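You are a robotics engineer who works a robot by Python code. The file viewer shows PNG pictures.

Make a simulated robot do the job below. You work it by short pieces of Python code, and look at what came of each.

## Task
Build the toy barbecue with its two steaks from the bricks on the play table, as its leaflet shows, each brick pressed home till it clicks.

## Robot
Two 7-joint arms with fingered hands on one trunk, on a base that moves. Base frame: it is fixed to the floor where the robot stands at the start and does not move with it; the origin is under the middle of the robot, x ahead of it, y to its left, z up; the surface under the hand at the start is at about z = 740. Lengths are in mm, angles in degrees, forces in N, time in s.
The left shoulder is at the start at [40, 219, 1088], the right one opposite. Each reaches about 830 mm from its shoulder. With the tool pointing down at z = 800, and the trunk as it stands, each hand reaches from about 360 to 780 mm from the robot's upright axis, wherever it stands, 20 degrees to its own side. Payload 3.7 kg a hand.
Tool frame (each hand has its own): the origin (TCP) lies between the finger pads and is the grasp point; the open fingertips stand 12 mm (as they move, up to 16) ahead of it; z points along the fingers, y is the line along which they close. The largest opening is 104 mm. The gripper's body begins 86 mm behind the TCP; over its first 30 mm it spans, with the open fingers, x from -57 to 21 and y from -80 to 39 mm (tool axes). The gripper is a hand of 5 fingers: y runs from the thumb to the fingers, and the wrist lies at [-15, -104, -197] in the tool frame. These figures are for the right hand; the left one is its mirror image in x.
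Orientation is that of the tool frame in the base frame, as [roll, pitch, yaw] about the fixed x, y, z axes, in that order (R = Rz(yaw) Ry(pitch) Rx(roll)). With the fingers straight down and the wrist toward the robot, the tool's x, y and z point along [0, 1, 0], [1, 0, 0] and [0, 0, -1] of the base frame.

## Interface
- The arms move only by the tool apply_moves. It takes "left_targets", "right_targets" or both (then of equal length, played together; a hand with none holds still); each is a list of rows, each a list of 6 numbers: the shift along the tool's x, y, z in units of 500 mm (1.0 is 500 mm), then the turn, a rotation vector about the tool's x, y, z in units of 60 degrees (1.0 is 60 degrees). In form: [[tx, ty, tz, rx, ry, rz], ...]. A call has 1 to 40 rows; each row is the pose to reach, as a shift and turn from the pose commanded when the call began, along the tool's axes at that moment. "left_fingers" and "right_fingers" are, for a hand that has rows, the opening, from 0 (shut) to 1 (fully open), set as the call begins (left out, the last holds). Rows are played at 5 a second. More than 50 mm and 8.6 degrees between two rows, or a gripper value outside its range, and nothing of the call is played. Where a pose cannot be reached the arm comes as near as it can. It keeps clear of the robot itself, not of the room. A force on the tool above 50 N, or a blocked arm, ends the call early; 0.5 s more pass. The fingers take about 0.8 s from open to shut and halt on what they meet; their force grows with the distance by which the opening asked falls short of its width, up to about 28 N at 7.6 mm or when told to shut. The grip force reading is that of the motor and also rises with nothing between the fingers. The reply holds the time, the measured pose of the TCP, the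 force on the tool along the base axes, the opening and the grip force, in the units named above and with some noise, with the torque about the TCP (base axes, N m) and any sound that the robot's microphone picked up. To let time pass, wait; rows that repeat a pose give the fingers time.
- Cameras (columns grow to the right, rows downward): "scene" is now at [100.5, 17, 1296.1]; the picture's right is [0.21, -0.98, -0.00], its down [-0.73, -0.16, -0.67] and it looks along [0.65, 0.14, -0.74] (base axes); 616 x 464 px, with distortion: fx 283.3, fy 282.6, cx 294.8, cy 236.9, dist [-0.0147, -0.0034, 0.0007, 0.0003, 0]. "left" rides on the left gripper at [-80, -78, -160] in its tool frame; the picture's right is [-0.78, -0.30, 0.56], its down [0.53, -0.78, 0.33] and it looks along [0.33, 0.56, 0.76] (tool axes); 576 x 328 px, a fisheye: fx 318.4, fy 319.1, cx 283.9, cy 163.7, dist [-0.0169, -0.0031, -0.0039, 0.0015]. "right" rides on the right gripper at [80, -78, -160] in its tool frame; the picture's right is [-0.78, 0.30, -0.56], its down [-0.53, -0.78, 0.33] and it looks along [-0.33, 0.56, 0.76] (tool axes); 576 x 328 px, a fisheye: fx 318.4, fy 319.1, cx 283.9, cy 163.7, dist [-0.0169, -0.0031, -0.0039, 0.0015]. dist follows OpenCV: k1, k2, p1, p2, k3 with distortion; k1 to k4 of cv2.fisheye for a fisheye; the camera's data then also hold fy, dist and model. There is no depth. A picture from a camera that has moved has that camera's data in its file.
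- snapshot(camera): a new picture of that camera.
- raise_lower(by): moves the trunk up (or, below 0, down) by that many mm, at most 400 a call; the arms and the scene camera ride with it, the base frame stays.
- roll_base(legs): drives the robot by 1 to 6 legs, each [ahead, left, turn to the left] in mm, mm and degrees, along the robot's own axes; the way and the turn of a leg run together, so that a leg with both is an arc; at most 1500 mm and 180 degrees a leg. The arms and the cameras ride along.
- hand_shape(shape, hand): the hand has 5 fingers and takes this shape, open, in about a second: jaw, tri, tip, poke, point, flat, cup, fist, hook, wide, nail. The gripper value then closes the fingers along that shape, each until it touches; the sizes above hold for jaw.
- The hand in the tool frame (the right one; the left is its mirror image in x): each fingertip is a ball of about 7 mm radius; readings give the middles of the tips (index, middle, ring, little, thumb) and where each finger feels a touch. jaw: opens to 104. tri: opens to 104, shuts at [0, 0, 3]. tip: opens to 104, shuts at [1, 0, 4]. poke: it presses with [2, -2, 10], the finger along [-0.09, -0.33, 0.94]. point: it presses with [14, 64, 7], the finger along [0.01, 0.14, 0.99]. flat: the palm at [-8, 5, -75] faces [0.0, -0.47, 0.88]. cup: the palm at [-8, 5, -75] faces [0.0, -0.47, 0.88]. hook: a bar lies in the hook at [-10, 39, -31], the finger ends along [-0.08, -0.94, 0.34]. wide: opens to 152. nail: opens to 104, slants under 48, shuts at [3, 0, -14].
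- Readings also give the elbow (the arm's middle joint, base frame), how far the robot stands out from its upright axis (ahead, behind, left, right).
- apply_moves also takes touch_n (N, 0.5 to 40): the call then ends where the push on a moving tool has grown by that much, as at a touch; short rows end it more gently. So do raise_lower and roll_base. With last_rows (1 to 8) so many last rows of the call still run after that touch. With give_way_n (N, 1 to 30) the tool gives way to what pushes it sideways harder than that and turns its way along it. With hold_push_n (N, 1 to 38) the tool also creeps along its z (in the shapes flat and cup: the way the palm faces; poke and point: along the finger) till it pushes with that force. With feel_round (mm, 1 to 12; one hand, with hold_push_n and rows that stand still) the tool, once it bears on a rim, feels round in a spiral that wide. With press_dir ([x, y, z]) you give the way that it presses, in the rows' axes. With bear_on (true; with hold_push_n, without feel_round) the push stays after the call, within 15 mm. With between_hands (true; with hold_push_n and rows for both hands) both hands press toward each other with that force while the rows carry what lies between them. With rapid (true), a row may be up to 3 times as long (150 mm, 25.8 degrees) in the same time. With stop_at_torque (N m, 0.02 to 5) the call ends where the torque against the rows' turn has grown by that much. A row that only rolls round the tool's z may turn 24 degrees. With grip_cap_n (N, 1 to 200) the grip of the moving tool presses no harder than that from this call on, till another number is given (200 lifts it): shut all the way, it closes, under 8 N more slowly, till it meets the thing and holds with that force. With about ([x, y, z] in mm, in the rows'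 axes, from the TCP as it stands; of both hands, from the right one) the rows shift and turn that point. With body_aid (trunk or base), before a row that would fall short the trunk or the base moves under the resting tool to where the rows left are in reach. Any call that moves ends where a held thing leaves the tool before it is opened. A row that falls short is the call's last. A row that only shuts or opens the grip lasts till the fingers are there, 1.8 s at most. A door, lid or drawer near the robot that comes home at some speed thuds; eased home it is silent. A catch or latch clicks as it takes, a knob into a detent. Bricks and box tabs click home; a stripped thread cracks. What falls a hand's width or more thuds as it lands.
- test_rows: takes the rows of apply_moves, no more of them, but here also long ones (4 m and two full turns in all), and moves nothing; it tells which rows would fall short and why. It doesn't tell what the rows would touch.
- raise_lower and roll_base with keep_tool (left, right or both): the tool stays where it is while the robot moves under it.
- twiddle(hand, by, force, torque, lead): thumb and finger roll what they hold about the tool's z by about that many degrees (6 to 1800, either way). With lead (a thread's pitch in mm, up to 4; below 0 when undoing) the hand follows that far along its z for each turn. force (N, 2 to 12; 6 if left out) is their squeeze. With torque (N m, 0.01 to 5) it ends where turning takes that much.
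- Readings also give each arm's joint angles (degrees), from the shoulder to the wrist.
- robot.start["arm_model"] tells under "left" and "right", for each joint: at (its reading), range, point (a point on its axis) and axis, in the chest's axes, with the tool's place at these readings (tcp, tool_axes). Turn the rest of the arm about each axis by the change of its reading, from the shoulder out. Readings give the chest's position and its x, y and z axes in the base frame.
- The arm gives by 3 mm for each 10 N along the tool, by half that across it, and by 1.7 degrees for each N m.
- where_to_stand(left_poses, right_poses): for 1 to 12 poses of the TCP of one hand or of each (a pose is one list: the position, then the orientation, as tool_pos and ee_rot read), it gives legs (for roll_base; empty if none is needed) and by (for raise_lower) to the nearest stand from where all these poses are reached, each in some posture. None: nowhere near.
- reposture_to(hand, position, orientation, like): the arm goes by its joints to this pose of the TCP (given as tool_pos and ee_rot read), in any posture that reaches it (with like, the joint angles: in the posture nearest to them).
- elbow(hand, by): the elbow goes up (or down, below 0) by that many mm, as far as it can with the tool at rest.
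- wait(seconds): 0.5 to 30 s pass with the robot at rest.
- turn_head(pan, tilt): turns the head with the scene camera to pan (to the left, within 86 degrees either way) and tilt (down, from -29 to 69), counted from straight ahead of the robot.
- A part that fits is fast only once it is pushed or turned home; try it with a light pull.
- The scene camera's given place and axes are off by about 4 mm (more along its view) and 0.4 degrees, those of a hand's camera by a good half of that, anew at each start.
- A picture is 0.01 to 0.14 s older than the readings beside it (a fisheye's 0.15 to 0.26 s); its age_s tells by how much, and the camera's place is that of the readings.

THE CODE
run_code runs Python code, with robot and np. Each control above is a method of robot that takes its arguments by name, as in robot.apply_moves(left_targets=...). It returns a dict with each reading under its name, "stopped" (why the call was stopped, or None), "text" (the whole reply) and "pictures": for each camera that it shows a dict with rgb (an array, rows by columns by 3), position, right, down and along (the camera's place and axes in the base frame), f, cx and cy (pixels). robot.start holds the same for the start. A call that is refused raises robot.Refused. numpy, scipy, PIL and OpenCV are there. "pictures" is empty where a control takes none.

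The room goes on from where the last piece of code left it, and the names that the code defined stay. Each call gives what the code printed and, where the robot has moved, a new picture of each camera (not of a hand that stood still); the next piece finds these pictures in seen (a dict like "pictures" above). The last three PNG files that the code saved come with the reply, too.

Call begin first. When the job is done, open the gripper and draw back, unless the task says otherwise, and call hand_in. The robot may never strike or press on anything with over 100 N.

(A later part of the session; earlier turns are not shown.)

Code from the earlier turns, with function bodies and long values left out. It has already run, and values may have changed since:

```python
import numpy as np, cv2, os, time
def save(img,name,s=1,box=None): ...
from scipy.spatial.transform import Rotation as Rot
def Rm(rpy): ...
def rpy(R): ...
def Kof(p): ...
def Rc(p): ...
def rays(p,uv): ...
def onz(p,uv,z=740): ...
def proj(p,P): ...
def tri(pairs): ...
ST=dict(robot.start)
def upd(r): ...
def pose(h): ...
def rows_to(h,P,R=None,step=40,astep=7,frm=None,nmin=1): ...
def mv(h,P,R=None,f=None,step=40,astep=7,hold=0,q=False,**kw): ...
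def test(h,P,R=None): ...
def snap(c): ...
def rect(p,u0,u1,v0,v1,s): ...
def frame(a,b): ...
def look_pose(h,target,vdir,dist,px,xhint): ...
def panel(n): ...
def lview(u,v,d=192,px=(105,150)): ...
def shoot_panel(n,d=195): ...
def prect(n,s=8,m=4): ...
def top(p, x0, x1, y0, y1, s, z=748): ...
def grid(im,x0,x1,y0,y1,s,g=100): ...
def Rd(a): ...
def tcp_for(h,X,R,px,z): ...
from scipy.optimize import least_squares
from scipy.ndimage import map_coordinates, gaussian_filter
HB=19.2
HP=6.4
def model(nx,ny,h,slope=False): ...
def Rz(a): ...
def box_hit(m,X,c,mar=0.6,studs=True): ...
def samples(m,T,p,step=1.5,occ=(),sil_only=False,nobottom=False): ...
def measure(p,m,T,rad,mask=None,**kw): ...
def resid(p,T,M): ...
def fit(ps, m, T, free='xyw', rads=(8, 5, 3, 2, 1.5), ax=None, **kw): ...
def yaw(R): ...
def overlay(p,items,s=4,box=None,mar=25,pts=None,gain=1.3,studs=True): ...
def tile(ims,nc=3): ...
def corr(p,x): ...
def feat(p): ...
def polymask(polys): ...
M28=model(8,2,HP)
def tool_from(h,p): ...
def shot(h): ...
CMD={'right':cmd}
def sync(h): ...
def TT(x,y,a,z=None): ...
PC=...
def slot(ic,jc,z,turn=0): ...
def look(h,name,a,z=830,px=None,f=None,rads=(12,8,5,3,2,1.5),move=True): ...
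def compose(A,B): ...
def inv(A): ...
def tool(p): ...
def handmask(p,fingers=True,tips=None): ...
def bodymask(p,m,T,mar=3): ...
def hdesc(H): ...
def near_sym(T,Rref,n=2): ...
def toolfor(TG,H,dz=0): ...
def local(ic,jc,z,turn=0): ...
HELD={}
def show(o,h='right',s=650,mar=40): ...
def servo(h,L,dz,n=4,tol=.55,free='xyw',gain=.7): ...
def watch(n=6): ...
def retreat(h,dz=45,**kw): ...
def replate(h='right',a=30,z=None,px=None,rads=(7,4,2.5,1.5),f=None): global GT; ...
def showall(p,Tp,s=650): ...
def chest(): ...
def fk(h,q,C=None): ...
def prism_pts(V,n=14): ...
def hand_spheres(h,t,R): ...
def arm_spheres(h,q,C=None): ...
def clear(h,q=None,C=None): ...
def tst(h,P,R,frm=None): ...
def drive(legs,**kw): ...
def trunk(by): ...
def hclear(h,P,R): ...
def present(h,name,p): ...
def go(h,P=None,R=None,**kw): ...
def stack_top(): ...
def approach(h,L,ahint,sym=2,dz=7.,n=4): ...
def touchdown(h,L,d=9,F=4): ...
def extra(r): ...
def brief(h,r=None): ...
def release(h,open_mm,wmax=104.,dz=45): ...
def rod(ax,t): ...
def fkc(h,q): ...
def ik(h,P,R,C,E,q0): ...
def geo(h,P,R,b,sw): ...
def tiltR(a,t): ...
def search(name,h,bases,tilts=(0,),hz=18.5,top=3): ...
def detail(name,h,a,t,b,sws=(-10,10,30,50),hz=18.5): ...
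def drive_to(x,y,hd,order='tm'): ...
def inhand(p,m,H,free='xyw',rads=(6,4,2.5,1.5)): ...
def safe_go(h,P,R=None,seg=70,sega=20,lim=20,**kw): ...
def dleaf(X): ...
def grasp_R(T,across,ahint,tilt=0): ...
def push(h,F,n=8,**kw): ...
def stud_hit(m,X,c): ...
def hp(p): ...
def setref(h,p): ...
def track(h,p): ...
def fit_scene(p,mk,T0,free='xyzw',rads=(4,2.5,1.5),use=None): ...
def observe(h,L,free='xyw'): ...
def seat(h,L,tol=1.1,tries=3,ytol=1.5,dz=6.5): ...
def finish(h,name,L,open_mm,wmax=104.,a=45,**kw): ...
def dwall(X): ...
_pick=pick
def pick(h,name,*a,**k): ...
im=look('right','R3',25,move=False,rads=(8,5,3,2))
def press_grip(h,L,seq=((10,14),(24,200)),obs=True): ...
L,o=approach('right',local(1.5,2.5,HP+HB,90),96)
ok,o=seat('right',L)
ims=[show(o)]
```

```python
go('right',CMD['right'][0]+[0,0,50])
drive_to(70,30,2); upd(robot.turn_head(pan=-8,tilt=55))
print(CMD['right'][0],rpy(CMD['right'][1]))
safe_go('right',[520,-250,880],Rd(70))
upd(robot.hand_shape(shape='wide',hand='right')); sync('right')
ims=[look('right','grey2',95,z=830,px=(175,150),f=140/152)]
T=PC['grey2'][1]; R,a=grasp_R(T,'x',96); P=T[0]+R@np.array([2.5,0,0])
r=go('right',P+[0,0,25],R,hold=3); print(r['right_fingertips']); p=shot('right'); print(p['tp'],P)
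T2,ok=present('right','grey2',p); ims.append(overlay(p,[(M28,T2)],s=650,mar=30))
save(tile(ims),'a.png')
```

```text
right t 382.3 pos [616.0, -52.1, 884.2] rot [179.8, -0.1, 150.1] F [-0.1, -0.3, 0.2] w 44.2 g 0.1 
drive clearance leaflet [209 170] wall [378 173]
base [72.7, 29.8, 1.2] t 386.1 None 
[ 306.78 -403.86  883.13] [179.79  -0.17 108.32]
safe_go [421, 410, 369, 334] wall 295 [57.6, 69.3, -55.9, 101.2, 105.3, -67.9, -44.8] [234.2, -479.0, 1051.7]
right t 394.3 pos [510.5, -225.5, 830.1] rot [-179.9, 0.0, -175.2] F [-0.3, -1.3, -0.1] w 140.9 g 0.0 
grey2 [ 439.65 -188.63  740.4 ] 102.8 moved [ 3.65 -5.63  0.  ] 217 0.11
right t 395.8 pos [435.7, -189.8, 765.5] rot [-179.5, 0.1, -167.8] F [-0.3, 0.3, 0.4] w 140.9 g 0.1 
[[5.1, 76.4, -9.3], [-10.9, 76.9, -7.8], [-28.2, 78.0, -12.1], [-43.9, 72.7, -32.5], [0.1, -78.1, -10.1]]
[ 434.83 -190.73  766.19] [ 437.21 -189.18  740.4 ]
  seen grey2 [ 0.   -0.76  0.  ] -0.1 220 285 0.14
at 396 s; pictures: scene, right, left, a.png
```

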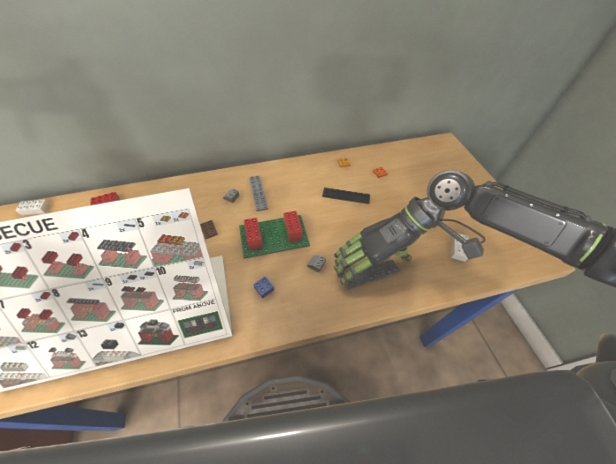

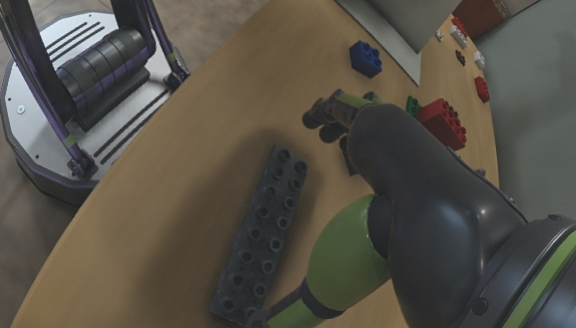

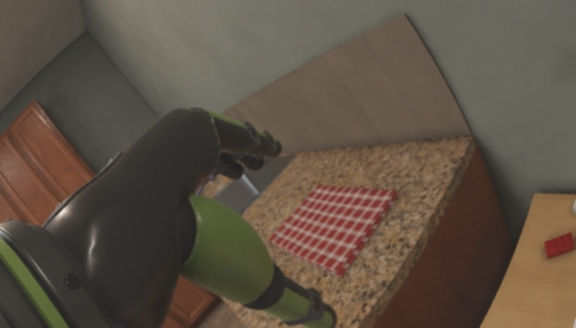

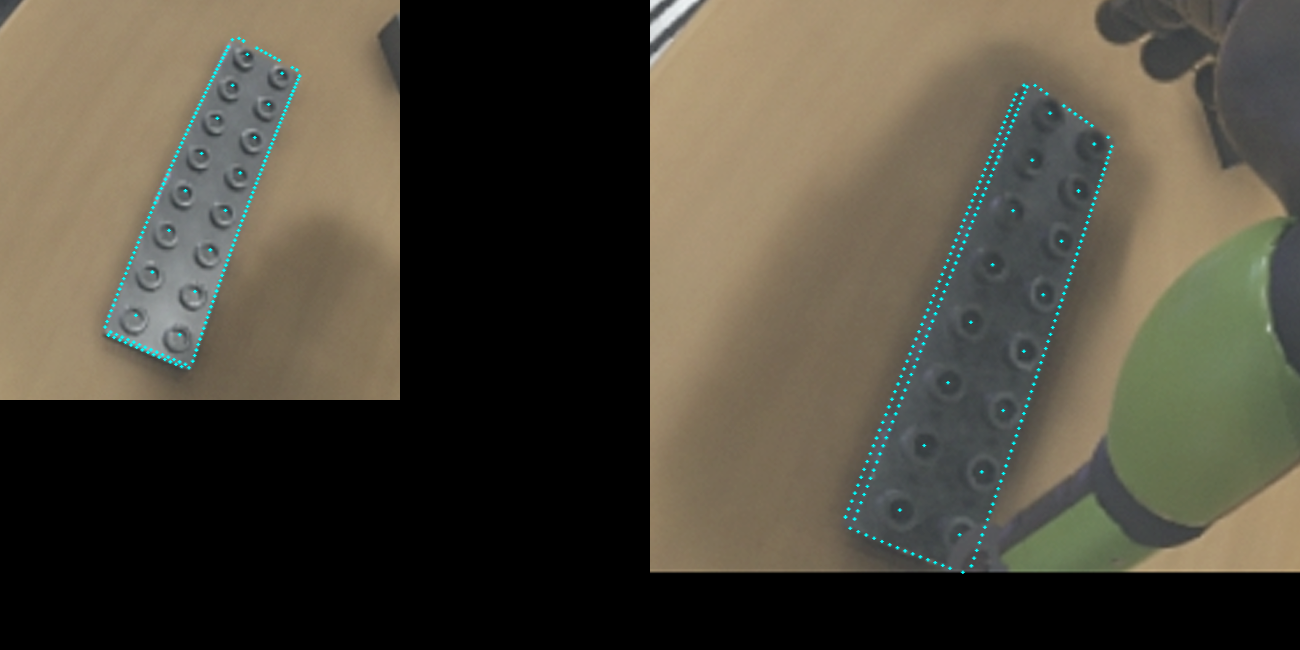

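```python
def fine(h,P,R,n=1,**kw):
    for i in range(n):
        p=shot(h); a,Ra=pose(h); tp=(p['tp']+a)/2
        go(h,CMD[h][0]+(np.array(P)-tp),R@p['tR'].T@CMD[h][1],step=5,hold=2,q=True,**kw)
Rg=grasp_R(T2,'x',96)[0]@Rm([-.5,0,0]); P=T2[0]+Rg@np.array([2.5,0,0])
fine('right',P+[0,0,14],Rg,f=137/152); print(ST['right_fingertips'],ST['right_grip_width'])
p=shot('right'); T2,ok=present('right','grey2',p); print(compose(inv(tool(p)),T2)[0])
r=go('right',CMD['right'][0]-[0,0,20],step=1.5,touch_n=2.5); print(r['right_fingertips'])
p=shot('right'); T2,ok=present('right','grey2',p); print(compose(inv(tool(p)),T2)[0]); ims=[overlay(p,[(M28,T2)],s=650,mar=30)]
if ok:
    r=push('right',3,n=10,right_fingers=118/152,grip_cap_n=10); print(r['right_fingertips'],r['right_grip_width'],r['right_grasp_force'])
    pa=shot('right'); T3,ok=present('right','grey2',pa); H=compose(inv(tool(pa)),T3)
    r=go('right',CMD['right'][0]+[0,0,30],step=5,hold=2); print(r['right_fingertips']); p=sync('right')
    H,inf=inhand(p,M28,H); print(*hdesc(H),inf['med']); H6,inf=inhand(p,M28,H,'xyzuvw',(3,2,1.5)); print(*hdesc(H6),inf['med'],rpy(compose(tool(p),H6)[1]))
    ims.append(overlay(p,[(M28,compose(tool(p),H6))],s=650,mar=30))
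save(tile(ims),'a.png')
```

```text
[[5.8, 75.2, -7.4], [-10.3, 74.8, -7.0], [-27.7, 76.3, -9.3], [-44.6, 71.7, -31.4], [0.5, -75.1, -7.2]] 137.4
  seen grey2 [-1.19 -0.51  0.  ] -0.1 231 283 0.14
[-0.66  1.84 14.1 ]
right t 400.0 pos [438.9, -190.1, 739.4] rot [179.5, 0.0, -167.2] F [0.0, 0.5, 0.0] w 137.4 g 0.0 TOUCH
    right_touch: [-, [-7.4, 80.0, 0.8], -, -, [0.0, -76.2, -0.9]]
[[5.8, 75.2, -7.4], [-10.2, 75.4, -7.1], [-27.7, 76.3, -9.3], [-44.6, 71.7, -31.4], [-0.3, -76.1, -8.3]]
  seen grey2 [-0.14 -0.57  0.  ] -0.0 186 282 0.09
[-1.52  1.05 -0.01]
 push 3 z [438.7, -189.9, 745.1] 744.5 F [-1.0, 0.3, 2.6] T [0.18, 0.01, -0.03]  right_touch: [[6.2, 65.0, 0.3], [-10.1, 66.2, 1.2], -, -, [0.5, -63.1, -2.9]]
[[6.6, 67.8, -2.1], [-11.2, 69.5, -1.8], [-26.8, 61.2, -0.8], [-43.7, 59.1, -20.1], [-0.1, -69.2, -3.8]] 121.6 10.3
  seen grey2 [-0.05 -1.02  0.  ] 0.6 181 282 0.09
right t 404.2 pos [439.0, -191.0, 757.6] rot [179.3, 0.1, -167.2] F [-1.1, 0.0, -0.2] w 118.5 g 0.0 stopped in row 6 (right hand): the held thing left the tool; the commanded pose is now the measured one
[[6.0, 65.3, -1.0], [-11.3, 66.0, -0.4], [-27.5, 66.8, -4.9], [-43.7, 63.7, -23.3], [-0.4, -65.8, -2.0]]
H [-2.09 -1.61  4.08] [  0.22   1.01 -89.12] 0.16
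H [-6.7  -0.4   8.53] [-21.26  -2.64 -86.28] 0.13 [-21.42  -3.29 106.67]
at 404 s; pictures: scene, right, a.png
```

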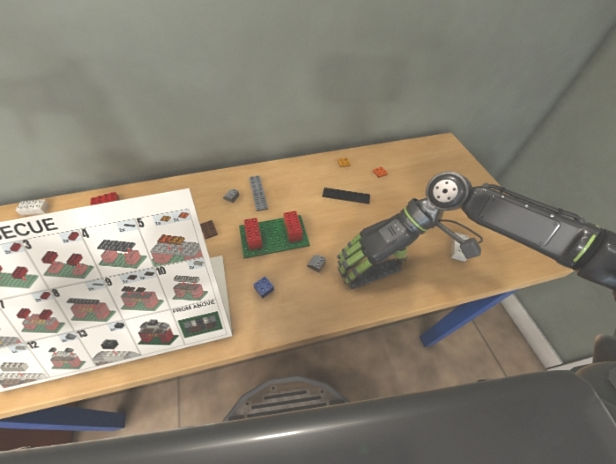

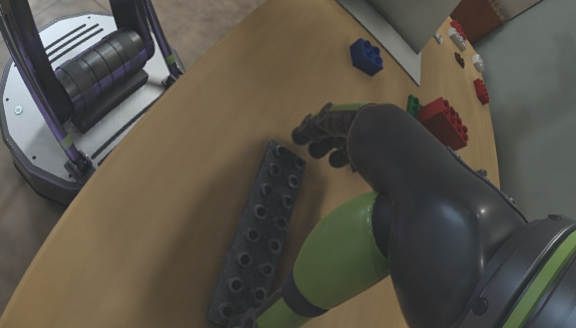

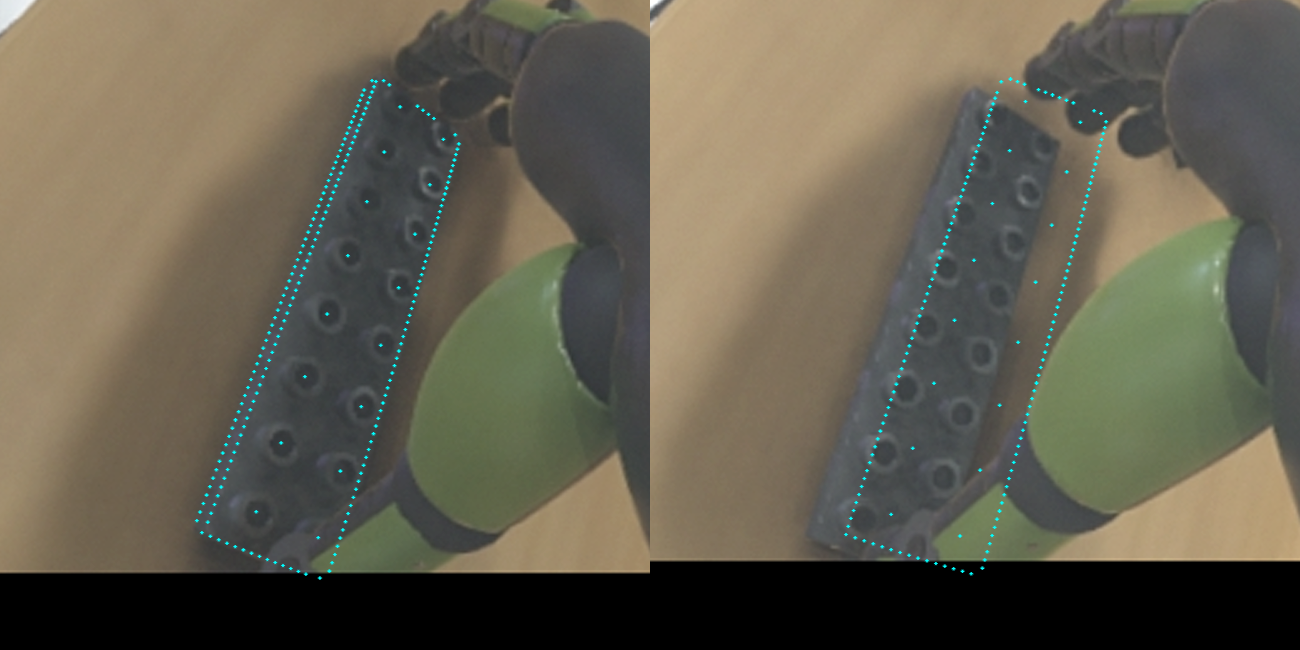

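```python
go('right',CMD['right'][0]+[0,0,20],f=140/152,step=8,hold=2); p=sync('right')
T,inf=fit([dict(p,mask=handmask(p))],M28,PC['grey2'][1],'xyw',rads=(10,7,4,2,1.5)); print(T[0],yaw(T[1]),inf['med']); PC['grey2'][1]=T
save(overlay(p,[(M28,T)],s=650,mar=30),'a.png')
```

```text
right t 405.5 pos [437.7, -190.3, 778.1] rot [179.3, 0.1, -167.2] F [-0.4, -0.4, -0.1] w 140.1 g 0.0 
[ 439.28 -193.23  740.4 ] 104.93575083035485 0.19
at 406 s; pictures: scene, right, a.png
```

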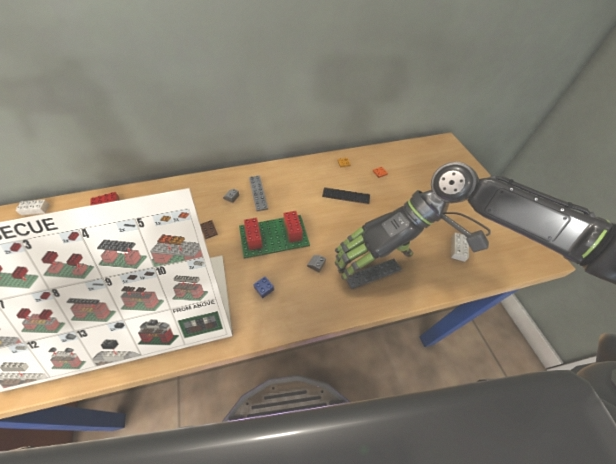

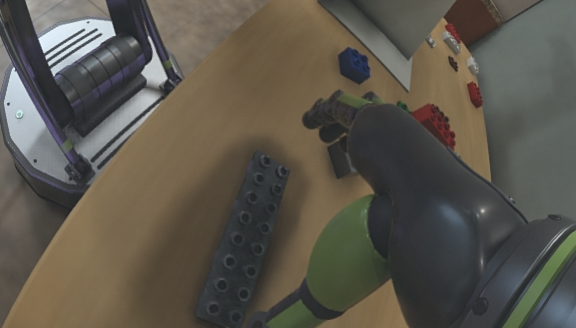

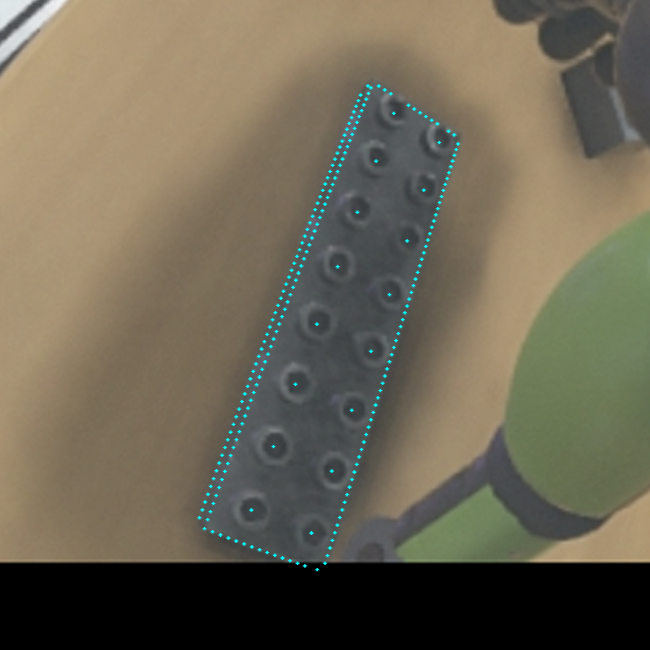

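```python
go('right',CMD['right'][0]+[20,0,45],Rd(60),q=True)
upd(robot.hand_shape(shape='tri',hand='right')); sync('right')
def pick_thin(h,name,across,ahint,open_mm,cap=8,off=(0,0),F=5,th=-1.,wmax=104.,tipz=10.5,close=0.,tilt=0,lift=30):
    m,T=PC[name]; R,a=grasp_R(T,across,ahint,tilt); R=R@Rm([th,0,0]); f=open_mm/wmax; sh=Rd(a)@np.array([off[0],off[1],0])-R[:,2]*[3.5,3.5,0]
    P=T[0]+sh+[0,0,tipz]; print('grasp',P,round(a,1),hclear(h,P,R))
    safe_go(h,P+[0,0,32],R,f=f); p=shot(h); T2,ok=present(h,name,p)
    if not ok: return False,[overlay(p,[(m,T)],s=450,mar=35)]
    R,a=grasp_R(T2,across,ahint,tilt); R=R@Rm([th,0,0]); fine(h,T2[0]+sh+[0,0,tipz+13],R)
    p=shot(h); T2,ok=present(h,name,p)
    if not ok: return False,[overlay(p,[(m,T)],s=450,mar=35)]
    e=(T2[0]+sh-p['tp'])*[1,1,0]
    r=go(h,CMD[h][0]+e*.7-[0,0,19],step=1.5,touch_n=2.5,q=True)
    p=shot(h); T2,ok=present(h,name,p); ims=[overlay(p,[(m,T2)],s=450,mar=30)]
    if not ok or p['tp'][2]>P[2]+3.: print('high',p['tp'],P); return False,ims
    PC[name][1]=T2
    push(h,F,n=5); r=push(h,F,n=12,grip_cap_n=cap,**{h+'_fingers':close}); print(r[h+'_fingertips'],r[h+'_grip_width'],r[h+'_grasp_force'])
    push(h,1.5,n=5); pa=shot(h); T3,ok=present(h,name,pa); H=compose(inv((np.r_[pa['tp'][:2],(pa['tp'][2]+pose(h)[0][2])/2],pa['tR'])),T3)
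    r=go(h,CMD[h][0]+[0,0,7],step=2,hold=4); sync(h)
    if r['stopped']: return False,ims
    r=go(h,CMD[h][0]+[0,0,lift-7],step=5,hold=2); p=sync(h)
    if r['stopped']: return False,ims
    H,inf=inhand(p,m,H); print(*hdesc(H),inf['med']); H6,inf=inhand(p,m,H,'xyzuvw',(3,2,1.5)); print(*hdesc(H6),inf['med'],'world',rpy(compose(tool(p),H6)[1]))
    HELD[h]=(m,H); setref(h,p); ims.append(overlay(p,[(m,compose(tool(p),H))],s=450,mar=30))
    return True,ims
ok,ims=pick_thin('right','grey2','y',12,44); print(ok); save(tile(ims),'a.png')
```

```text
grasp [ 439.22 -193.25  750.9 ] 14.9 (246, 364)
safe_go [281, 282, 253] wall 366 [31.4, 72.3, -59.6, 136.6, 28.2, -60.2, 58.1] [187.6, -481.3, 1022.3]
  seen grey2 [-0.63 -0.95  0.  ] 0.1 180 285 0.17
  seen grey2 [-0.66 -2.31  0.  ] 0.3 166 284 0.09
right t 415.8 pos [438.7, -194.7, 751.5] rot [179.2, -0.2, 105.3] F [0.3, -0.4, 0.8] w 43.1 g 0.1 TOUCH
    right_touch: [-, -, -, -, [4.3, -33.7, 12.3]]
  seen grey2 [-1.46 -2.22  0.  ] 0.4 174 284 0.22
 push 5 z [438.6, -194.8, 752.0] 752.3 F [0.7, -0.6, 4.1] T [-0.02, 0.14, 0.04]  right_touch: [-, -, -, -, [3.2, -33.1, 11.9]]
 push 5 z [438.3, -195.0, 752.5] 751.9 F [-1.6, -1.0, 5.3] T [0.0, 0.07, 0.01]  right_touch: [[9.3, 10.8, 6.9], [-9.3, 10.9, 7.3], -, -, [-0.3, -20.0, 6.6]]
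[[8.8, 15.5, 3.7], [-7.8, 17.0, 3.7], [-25.3, -5.5, -61.8], [-36.1, -7.2, -67.0], [0.2, -25.1, 3.7]] 22.6 4.7
 push 1.5 z [437.6, -195.4, 755.4] 755.1 F [-0.7, -1.5, 4.3] T [0.01, 0.05, 0.03]  right_touch: [[9.7, 9.4, 6.1], [-8.4, 12.2, 9.3], -, -, [-0.4, -19.9, 7.3]]
  seen grey2 [ 2.18 -0.76  0.  ] 2.1 71 283 0.18
right t 422.7 pos [436.7, -195.5, 761.0] rot [179.2, -0.2, 105.3] F [-1.5, 0.1, 0.6] w 17.0 g 8.0 
    right_touch: [[9.7, 7.7, 6.5], [-11.2, 12.1, 10.6], -, -, [-5.1, -20.1, 11.3]]
right t 424.3 pos [437.7, -195.5, 784.5] rot [179.2, -0.2, 105.3] F [0.5, 0.1, -1.2] w 16.5 g 8.4 
    right_touch: [[9.0, 7.6, 9.5], [-11.4, 11.6, 11.6], -, -, [-4.6, -18.7, 11.5]]
H [-0.09  1.02 14.88] [0.87 0.19 0.62] 0.24
H [-0.04  2.52 20.48] [ 6.67 -2.88  2.43] 0.11 world [  5.73  -3.11 107.78]
True
at 424 s; pictures: scene, right, a.png
```

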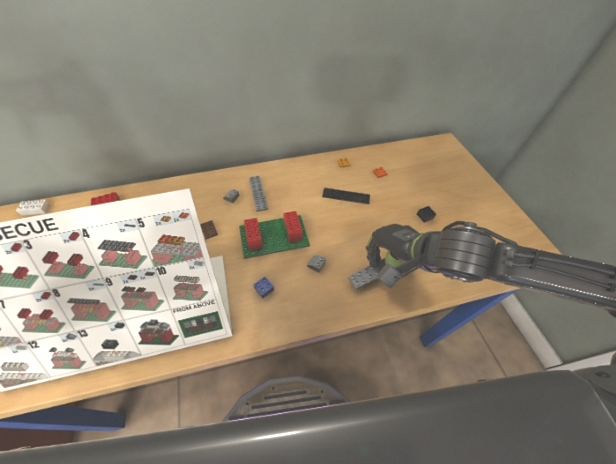

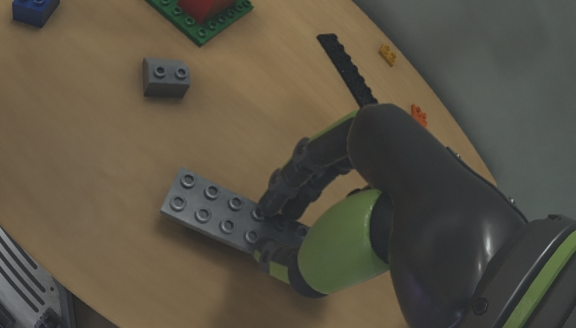

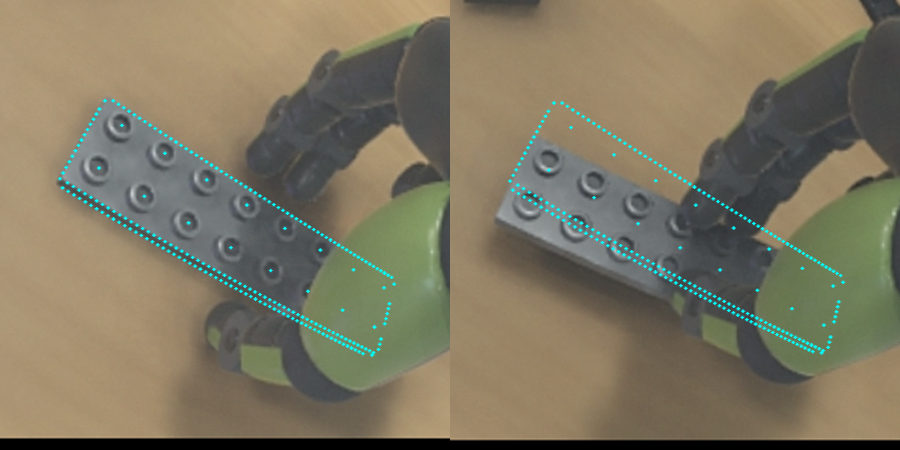

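```python
r=go('right',CMD['right'][0]-[0,0,30],step=2,touch_n=2.5); p0=shot('right')
go('right',f=.44,hold=3); go('right',CMD['right'][0]+[0,0,25],step=6,hold=2); p=sync('right')
T,inf=fit([dict(p,mask=handmask(p))],M28,PC['grey2'][1],'xyw',rads=(12,8,4,2,1.5)); print(T[0],yaw(T[1]),inf['med']); PC['grey2'][1]=T
save(tile([overlay(p0,[(M28,T)],s=550,mar=20),overlay(p,[(M28,T)],s=550,mar=20)]),'a.png')
```

```text
right t 427.3 pos [436.7, -194.2, 762.6] rot [179.2, -0.2, 105.3] F [-0.2, 0.0, -0.5] w 2.6 g 0.0 stopped in row 13 (right hand): the held thing left the tool; the commanded pose is now the measured one
right t 428.8 pos [436.8, -194.3, 762.7] rot [179.2, -0.2, 105.3] F [-0.1, -0.2, -0.6] w 45.1 g 0.0 
right t 430.3 pos [436.5, -196.0, 789.5] rot [179.2, -0.2, 105.3] F [-0.8, -0.7, -0.1] w 45.1 g 0.1 
[ 435.82 -195.95  740.4 ] 106.98671108462075 0.23
at 430 s; pictures: scene, right, a.png
```

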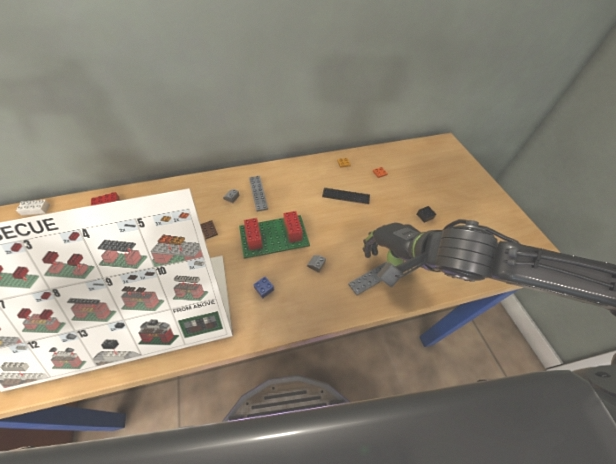

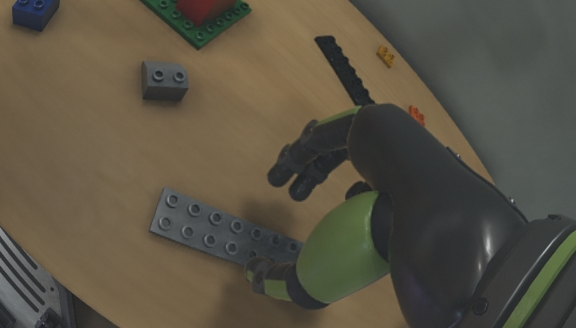

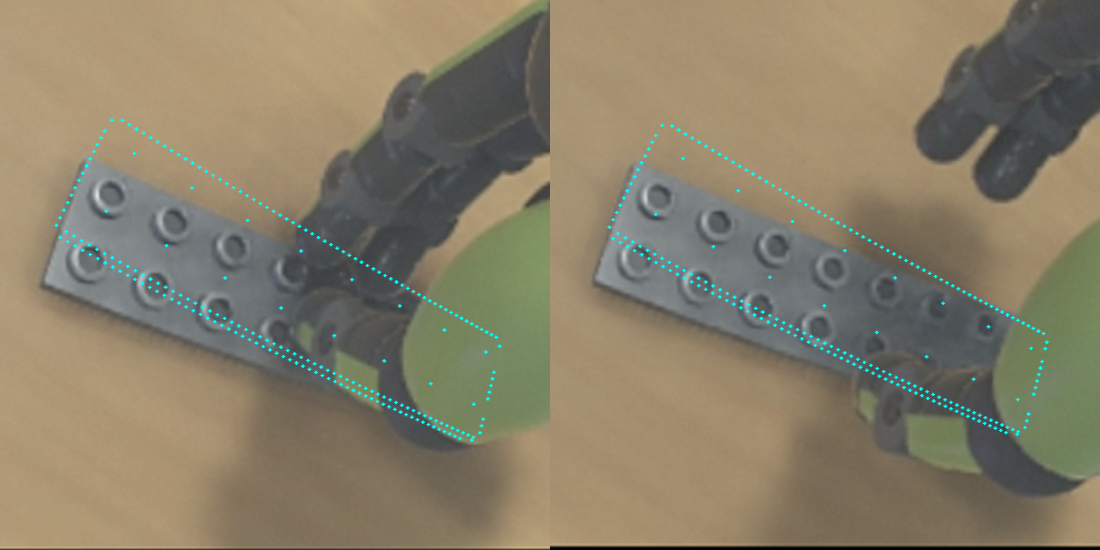

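```python
def edge_score(p,m,T):
    S=samples(m,T,p,step=3.,sil_only=True); W=S[:,:3]@T[1].T+T[0]; uv=proj(p,W); d=proj(p,W+S[:,3:6]@T[1].T*.5)-uv; d/=np.linalg.norm(d,axis=1)[:,None]+1e-9; n=np.c_[-d[:,1],d[:,0]]
    ij=uv.round().astype(int); ok=(ij[:,0]>3)&(ij[:,0]<572)&(ij[:,1]>3)&(ij[:,1]<324); ok[ok]&=~p['mask'][ij[ok,1],ij[ok,0]]
    if ok.sum()<5: return 0
    F=feat(p); s_=lambda Q:np.stack([map_coordinates(F[...,k],[Q[:,1],Q[:,0]],order=1,mode='nearest') for k in range(3)],-1)
    g=np.linalg.norm(s_(uv[ok]+n[ok]*2.5)-s_(uv[ok]-n[ok]*2.5),axis=1); return np.minimum(g,.5).sum()/max(ok.sum(),.6*len(ok))
def find(p,name,r=18,da=15):
    m,T=PC[name]; q=dict(p,mask=handmask(p)); feat(q)
    c=[(T[0]+[x,y,0],Rz(a)@T[1]) for x in np.arange(-r,r+1,3.) for y in np.arange(-r,r+1,3.) for a in np.arange(-da,da+1,3. if m['nx']>4 else 5.)]
    sc_=[edge_score(q,m,t) for t in c]; out=[]
    for i in np.argsort(sc_)[::-1][:4]:
        t,inf=fit([q],m,c[i],'xyw',rads=(4,2.5,1.5)); out.append((edge_score(q,m,t)-inf['med']*.2,t,inf))
    s_,t,inf=max(out,key=lambda x:x[0]); print('find',name,t[0],round(yaw(t[1]),1),round(s_,2),inf['n'],inf['med']); PC[name][1]=t
    return overlay(p,[(m,t)],s=450,mar=20)
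go('right',CMD['right'][0]+[-20,-50,30],q=True)
upd(robot.hand_shape(shape='nail',hand='right')); sync('right')
r=go('right',f=42/104,hold=3); print(r['right_fingertips']); p=shot('right')
ims=[find(p,'grey2'),overlay(p,[],s=4,box=(220,140,340,300))]; save(tile(ims),'a.png')
```

```text
right t 434.2 pos [417.2, -245.4, 818.1] rot [179.2, -0.2, 105.3] F [0.0, 0.1, 0.2] w 42.3 g 0.0 
[[1.3, 27.8, -13.3], [-8.8, -4.0, -47.0], [-24.9, -8.7, -55.6], [-36.1, -8.2, -62.2], [0.9, -28.4, -13.9]]
find grey2 [ 432.14 -197.31  740.4 ] 114.0 0.42 291 0.23
at 434 s; pictures: scene, right, a.png
```

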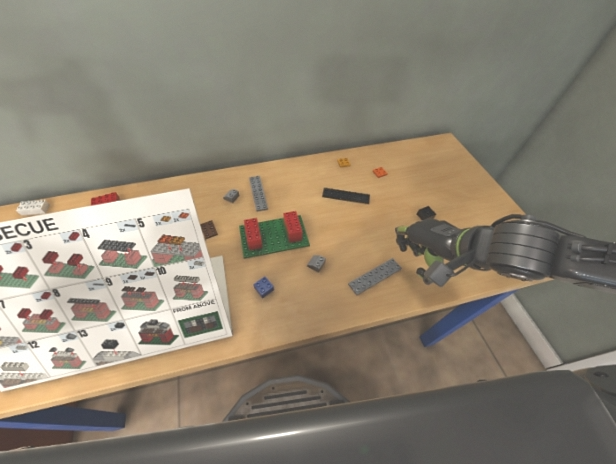

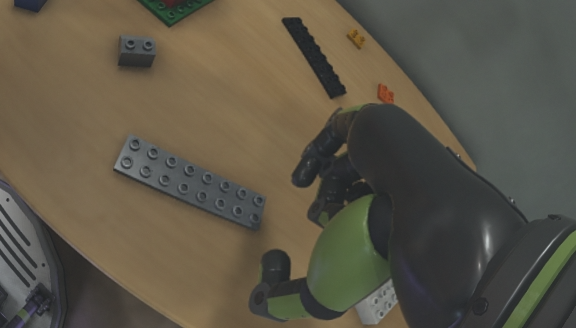

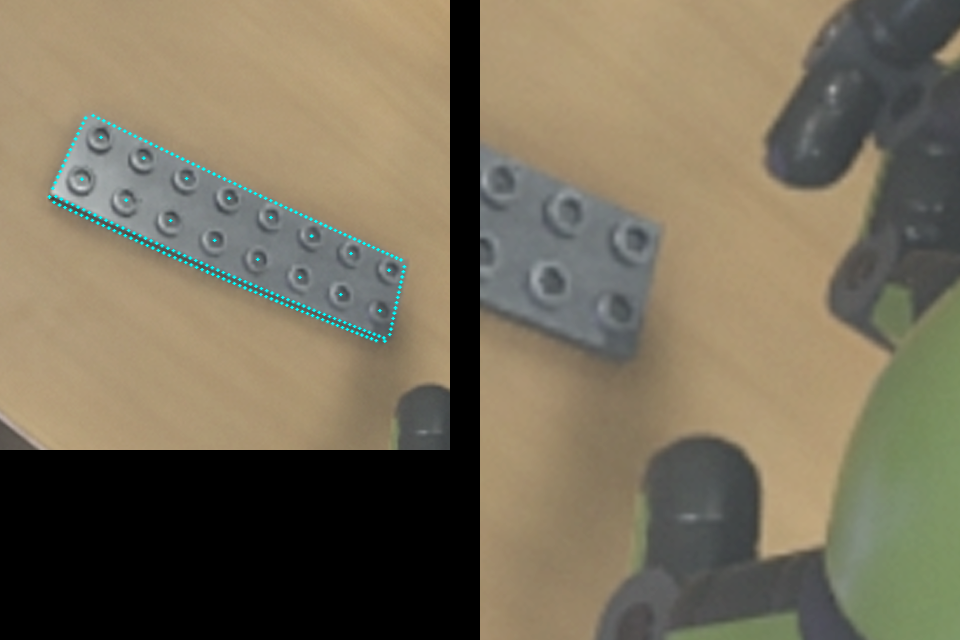

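```python
_hm=handmask
def handmask(p,fingers=True,tips=None):
    m=_hm(p,fingers,tips); h=p['hand']
    if ST[h+'_shape']=='nail':
        t=proj(p,np.array(ST[h+'_fingertips'],float)[[4,0]]@p['tR'].T+p['tp']); s=1 if h=='right' else -1; M=m.astype(np.uint8)
        cv2.line(M,tuple(t[0].round().astype(int).tolist()),tuple((t[0]+[-12*s,34]).round().astype(int).tolist()),1,38)
        cv2.line(M,tuple((t[0]+[-12*s,34]).round().astype(int).tolist()),(int(283.9+s*30),290),1,40)
        cv2.line(M,tuple(t[1].round().astype(int).tolist()),tuple((t[1]+[14*s,-28]).round().astype(int).tolist()),1,30); m=M>0
    return m
def pick_nail(h,name,across,ahint,open_mm=42,cap=5,off=(0,0),F=3,th=0.,lift=35,tilt=0):
    m,T=PC[name]; R,a=grasp_R(T,across,ahint,tilt); R=R@Rm([th,0,0]); f=open_mm/104; s=1 if h=='right' else -1
    sh=Rd(a)@np.array([off[0],off[1],0])-R@np.array([1.5*s,0,-13.6]); P=T[0]+sh+[0,0,7]; print('grasp',P,round(a,1),hclear(h,P,R))
    safe_go(h,P+[0,0,38],R,f=f); p=shot(h); T2,ok=present(h,name,p)
    if not ok: return False,[overlay(p,[(m,T)],s=450,mar=35)]
    R,a=grasp_R(T2,across,ahint,tilt); R=R@Rm([th,0,0]); fine(h,T2[0]+sh+[0,0,7+13],R)
    p=shot(h); T2,ok=present(h,name,p)
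    if not ok: return False,[overlay(p,[(m,T)],s=450,mar=35)]
    e=(T2[0]+sh-p['tp'])*[1,1,0]
    r=go(h,CMD[h][0]+e*.7-[0,0,19],step=1.5,touch_n=2.5,q=True)
    p=shot(h); T2,ok=present(h,name,p); ims=[overlay(p,[(m,T2)],s=450,mar=30)]
    if not ok or p['tp'][2]>P[2]+3.5: print('high',p['tp'],P); return False,ims
    PC[name][1]=T2
    push(h,F,n=5); r=push(h,F,n=12,grip_cap_n=cap,**{h+'_fingers':0.}); print(r[h+'_fingertips'],r[h+'_grip_width'],r[h+'_grasp_force'])
    pa=shot(h); T3,ok=present(h,name,pa); H=compose(inv((np.r_[pa['tp'][:2],(pa['tp'][2]+pose(h)[0][2])/2],pa['tR'])),T3); ims.append(overlay(pa,[(m,T3)],s=450,mar=30))
    r=go(h,CMD[h][0]+[0,0,lift],step=8,hold=3); p=sync(h); print(r[h+'_fingertips'])
    if r['stopped']: return False,ims
    H,inf=inhand(p,m,H); print(*hdesc(H),inf['med']); H6,inf=inhand(p,m,H,'xyzuvw',(4,3,2,1.5)); print(*hdesc(H6),inf['med'],'world',rpy(compose(tool(p),H6)[1]))
    HELD[h]=(m,H); setref(h,p); ims.append(overlay(p,[(m,compose(tool(p),H))],s=450,mar=30))
    return True,ims
ok,ims=pick_nail('right','grey2','y',24); print(ok); save(tile(ims),'a.png')
```

```text
grasp [ 432.75 -198.68  733.8 ] 24.0 (266, 369)
safe_go [273] wall 370 [28.9, 75.0, -58.6, 133.5, 34.3, -50.4, 45.8] [178.5, -490.5, 1031.2]
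  seen grey2 [-0.89  0.    0.  ] 0.2 182 285 0.16
  seen grey2 [-0.21 -1.1   0.  ] 0.1 159 283 0.16
right t 440.0 pos [432.0, -198.5, 733.8] rot [179.8, -0.1, 114.4] F [0.2, 0.4, 0.7] w 41.8 g 0.0 TOUCH
    right_touch: [[4.9, 24.6, -6.2], -, -, -, -]
  seen grey2 [-0.11 -0.89  0.  ] 0.3 163 282 0.2
 push 3 z [432.0, -198.4, 733.5] 734.1 F [-1.3, 0.6, 2.5] T [0.04, -0.07, 0.0]  right_touch: [[4.9, 24.6, -7.4], -, -, -, -]
 push 3 z [432.2, -198.8, 733.3] 732.3 F [-0.5, -2.0, 3.5] T [0.0, 0.03, 0.01]  right_touch: [[1.6, 16.1, -9.5], -, -, -, [0.0, -15.7, -10.3]]
[[1.4, 19.5, -12.9], [-9.0, -3.2, -56.9], [-25.3, -5.3, -64.9], [-37.2, -5.5, -69.1], [2.4, -22.2, -15.2]] 27.4 5.1
  seen grey2 [-1.75  0.3   0.  ] 0.2 134 282 0.15
right t 446.2 pos [431.7, -198.8, 765.9] rot [179.9, 0.1, 114.3] F [0.6, -1.0, 0.1] w 26.8 g 5.1 
    right_touch: [[0.1, 16.1, -9.6], -, -, -, [0.2, -16.2, -9.0]]
[[1.4, 19.5, -12.9], [-9.0, -3.2, -56.9], [-25.3, -5.3, -64.9], [-37.2, -5.5, -69.1], [2.4, -22.2, -15.2]]
H [ 2.   -1.35 -7.61] [0.15 0.01 1.56] 0.22
H [ 1.89 -2.37 -9.54] [2.67 3.8  0.16] 0.04 world [  2.59   3.83 114.55]
True
at 446 s; pictures: scene, right, a.png
```

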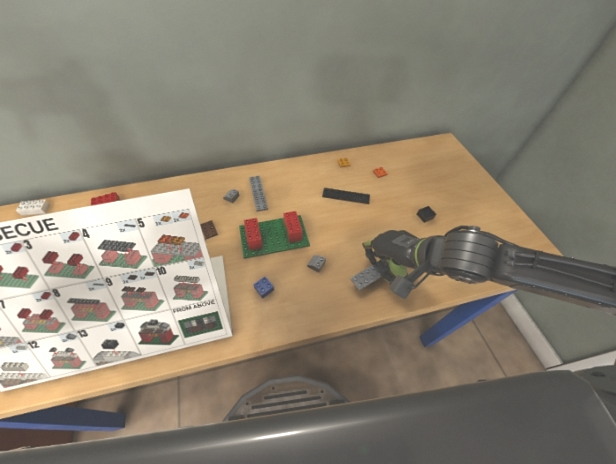

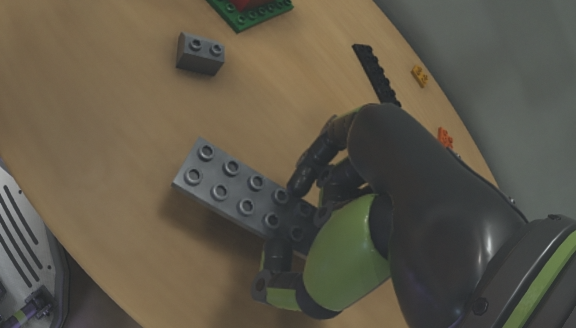

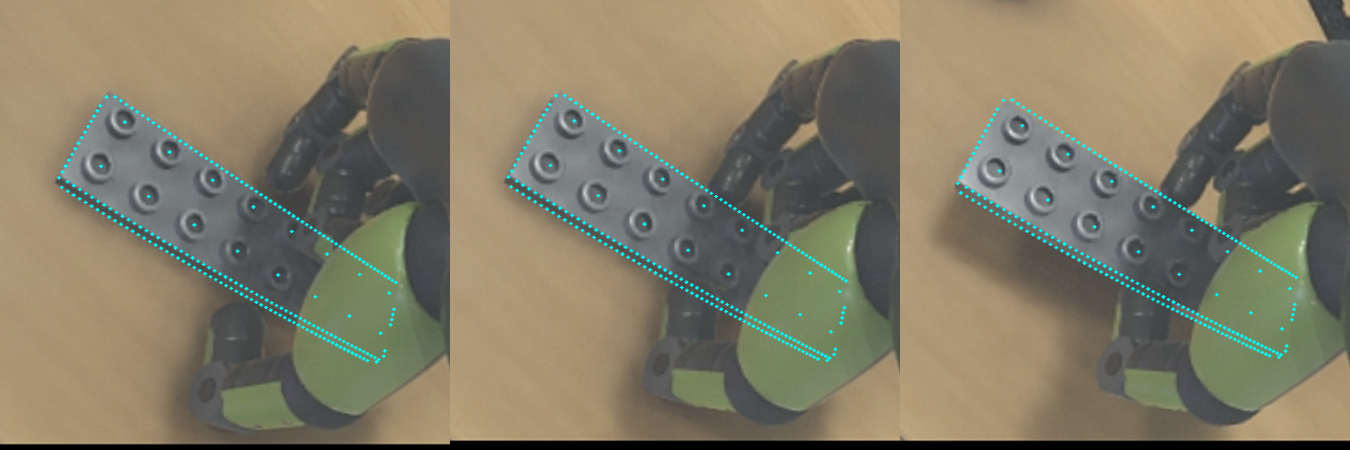

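```python
def six(h,p=None,rads=(4,2.5,1.5)):
    m,H=HELD[h]; p=p or shot(h); H6,inf=inhand(p,m,H,'xyzuvw',rads); HELD[h]=(m,H6); print('six',H6[0],'world',rpy(compose(tool(p),H6)[1]),inf['n'],inf['med'],ST[h+'_grasp_force'],ST[h+'_grip_width']); return p
HELD['right']=(M28,inhand(shot('right'),M28,HELD['right'][1],'xyzuvw',(4,3,2,1.5))[0])
for i in range(2): upd(robot.wait(seconds=1)); six('right')
go('right',f=0,grip_cap_n=8,hold=4)
for i in range(3): upd(robot.wait(seconds=1)); p=six('right')
s4=shot('scene'); Tb=compose(tool(p),HELD['right'][1])
save(tile([overlay(p,[(M28,Tb)],s=600,mar=15),overlay(s4,[(M28,Tb)],s=600,mar=12,studs=False)]),'a.png')
```

```text
six [ 1.97 -2.57 -9.88] world [  2.4    4.69 114.07] 116 0.05 5.1 26.8
six [ 1.9  -2.41 -9.59] world [  2.63   3.84 114.54] 137 0.05 5.3 26.8
right t 449.3 pos [431.7, -198.8, 765.8] rot [179.9, 0.0, 114.3] F [0.2, -0.3, 0.2] w 26.2 g 8.4 
    right_touch: [[-1.3, 15.0, -8.7], -, -, -, [0.0, -17.4, -9.2]]
six [0.37 8.3  6.7 ] world [-45.75   5.92 114.07] 115 0.06 7.8 26.2
six [0.96 5.34 0.14] world [-54.74   5.75 114.14] 130 0.06 8.2 26.2
six [ 1.03  4.94 -0.7 ] world [-55.54   5.84 114.08] 127 0.06 7.5 26.2
at 452 s; pictures: scene, a.png
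```

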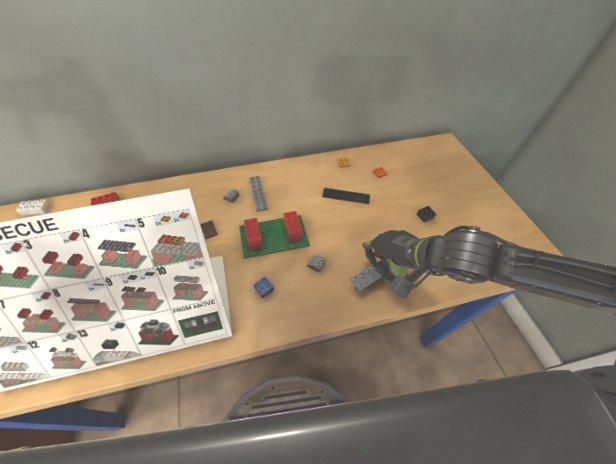

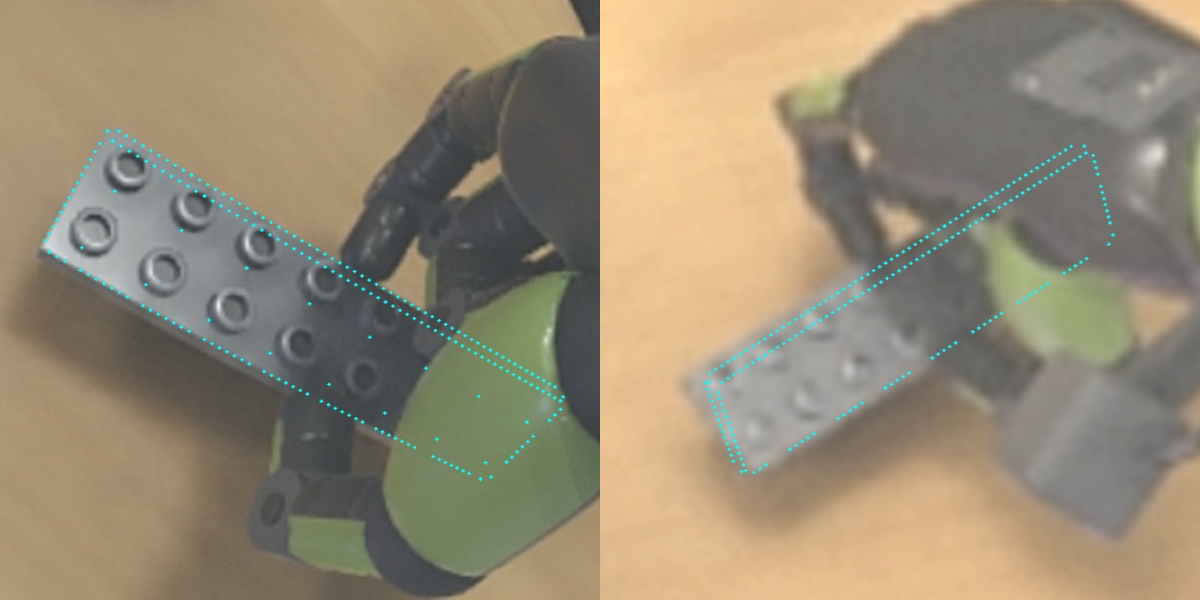

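```python
def fitp(ps,m,T,wz=.1,wt=.05,rads=(4,2.5,1.5),**kw):
    T0=T; x=np.zeros(6)
    app=lambda x:(T0[0]+x[:3],Rot.from_rotvec(x[3:],degrees=True).as_matrix()@T0[1])
    for rad in rads:
        Ms=[(p,measure(p,m,app(x),rad,**kw)) for p in ps]; Ms=[(p,M) for p,M in Ms if M is not None and len(M['X'])]; n=sum(len(M['w']) for p,M in Ms)
        f=lambda x:np.concatenate([resid(p,app(x),M) for p,M in Ms]+[x*.02,np.full(n,x[2]*wz),np.full(n,x[3]*wt),np.full(n,x[4]*wt)])
        s=least_squares(f,x,loss='cauchy',f_scale=max(.3,rad/5)); x=s.x
    return app(x),dict(n=n,med=round(float(np.median(np.abs(s.fun[:n]))),2))
H=(np.array([1.9,-1.6,-8.2]),Rm([180,0,0])@Rm([2,3,.5])); p=shot('right')
T,inf=fitp([dict(p,mask=handmask(p,False))],M28,compose(tool(p),H),.06,.03); H=compose(inv(tool(p)),T); print(H[0],rpy(T[1]),inf)
HELD['right']=(M28,H); setref('right',p); ims=[overlay(p,[(M28,T)],s=600,mar=15)]
L,o=approach('right',local(4.5,1.5,HP+2*HB),6,dz=9,n=2); ims.append(show(o,mar=20)); print(clear('right'),rpy(CMD['right'][1]))
save(tile(ims),'a.png')
```

```text
[ 1.89 -2.61 -8.55] [  1.29   4.48 114.83] {'n': 135, 'med': 0.06}
target [554.83  18.28 776.59] [178.67  -4.48  96.35] (33, 227)
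  err [-0.44  1.86 17.54] yaw 1.4 | ncc 0.85 edge [29.21  0.84] 0.2 | plate [567.61  19.82 740.4 ] -83.31 303 0.27
  err [0.65 0.24 9.97] yaw -0.7 | ncc 0.89 edge [0.12 0.15] -0.2 | plate [566.95  21.36 741.25] -83.51 279 0.23
  err [-0.26 -0.06  9.42] yaw -0.5 | ncc 0.89 edge [0.07 0.14] -0.2 | plate [566.89  21.16 741.2 ] -83.36 249 0.22
(30, 18, 228) [178.67  -4.48  95.71]
at 459 s; pictures: scene, right, a.png
```

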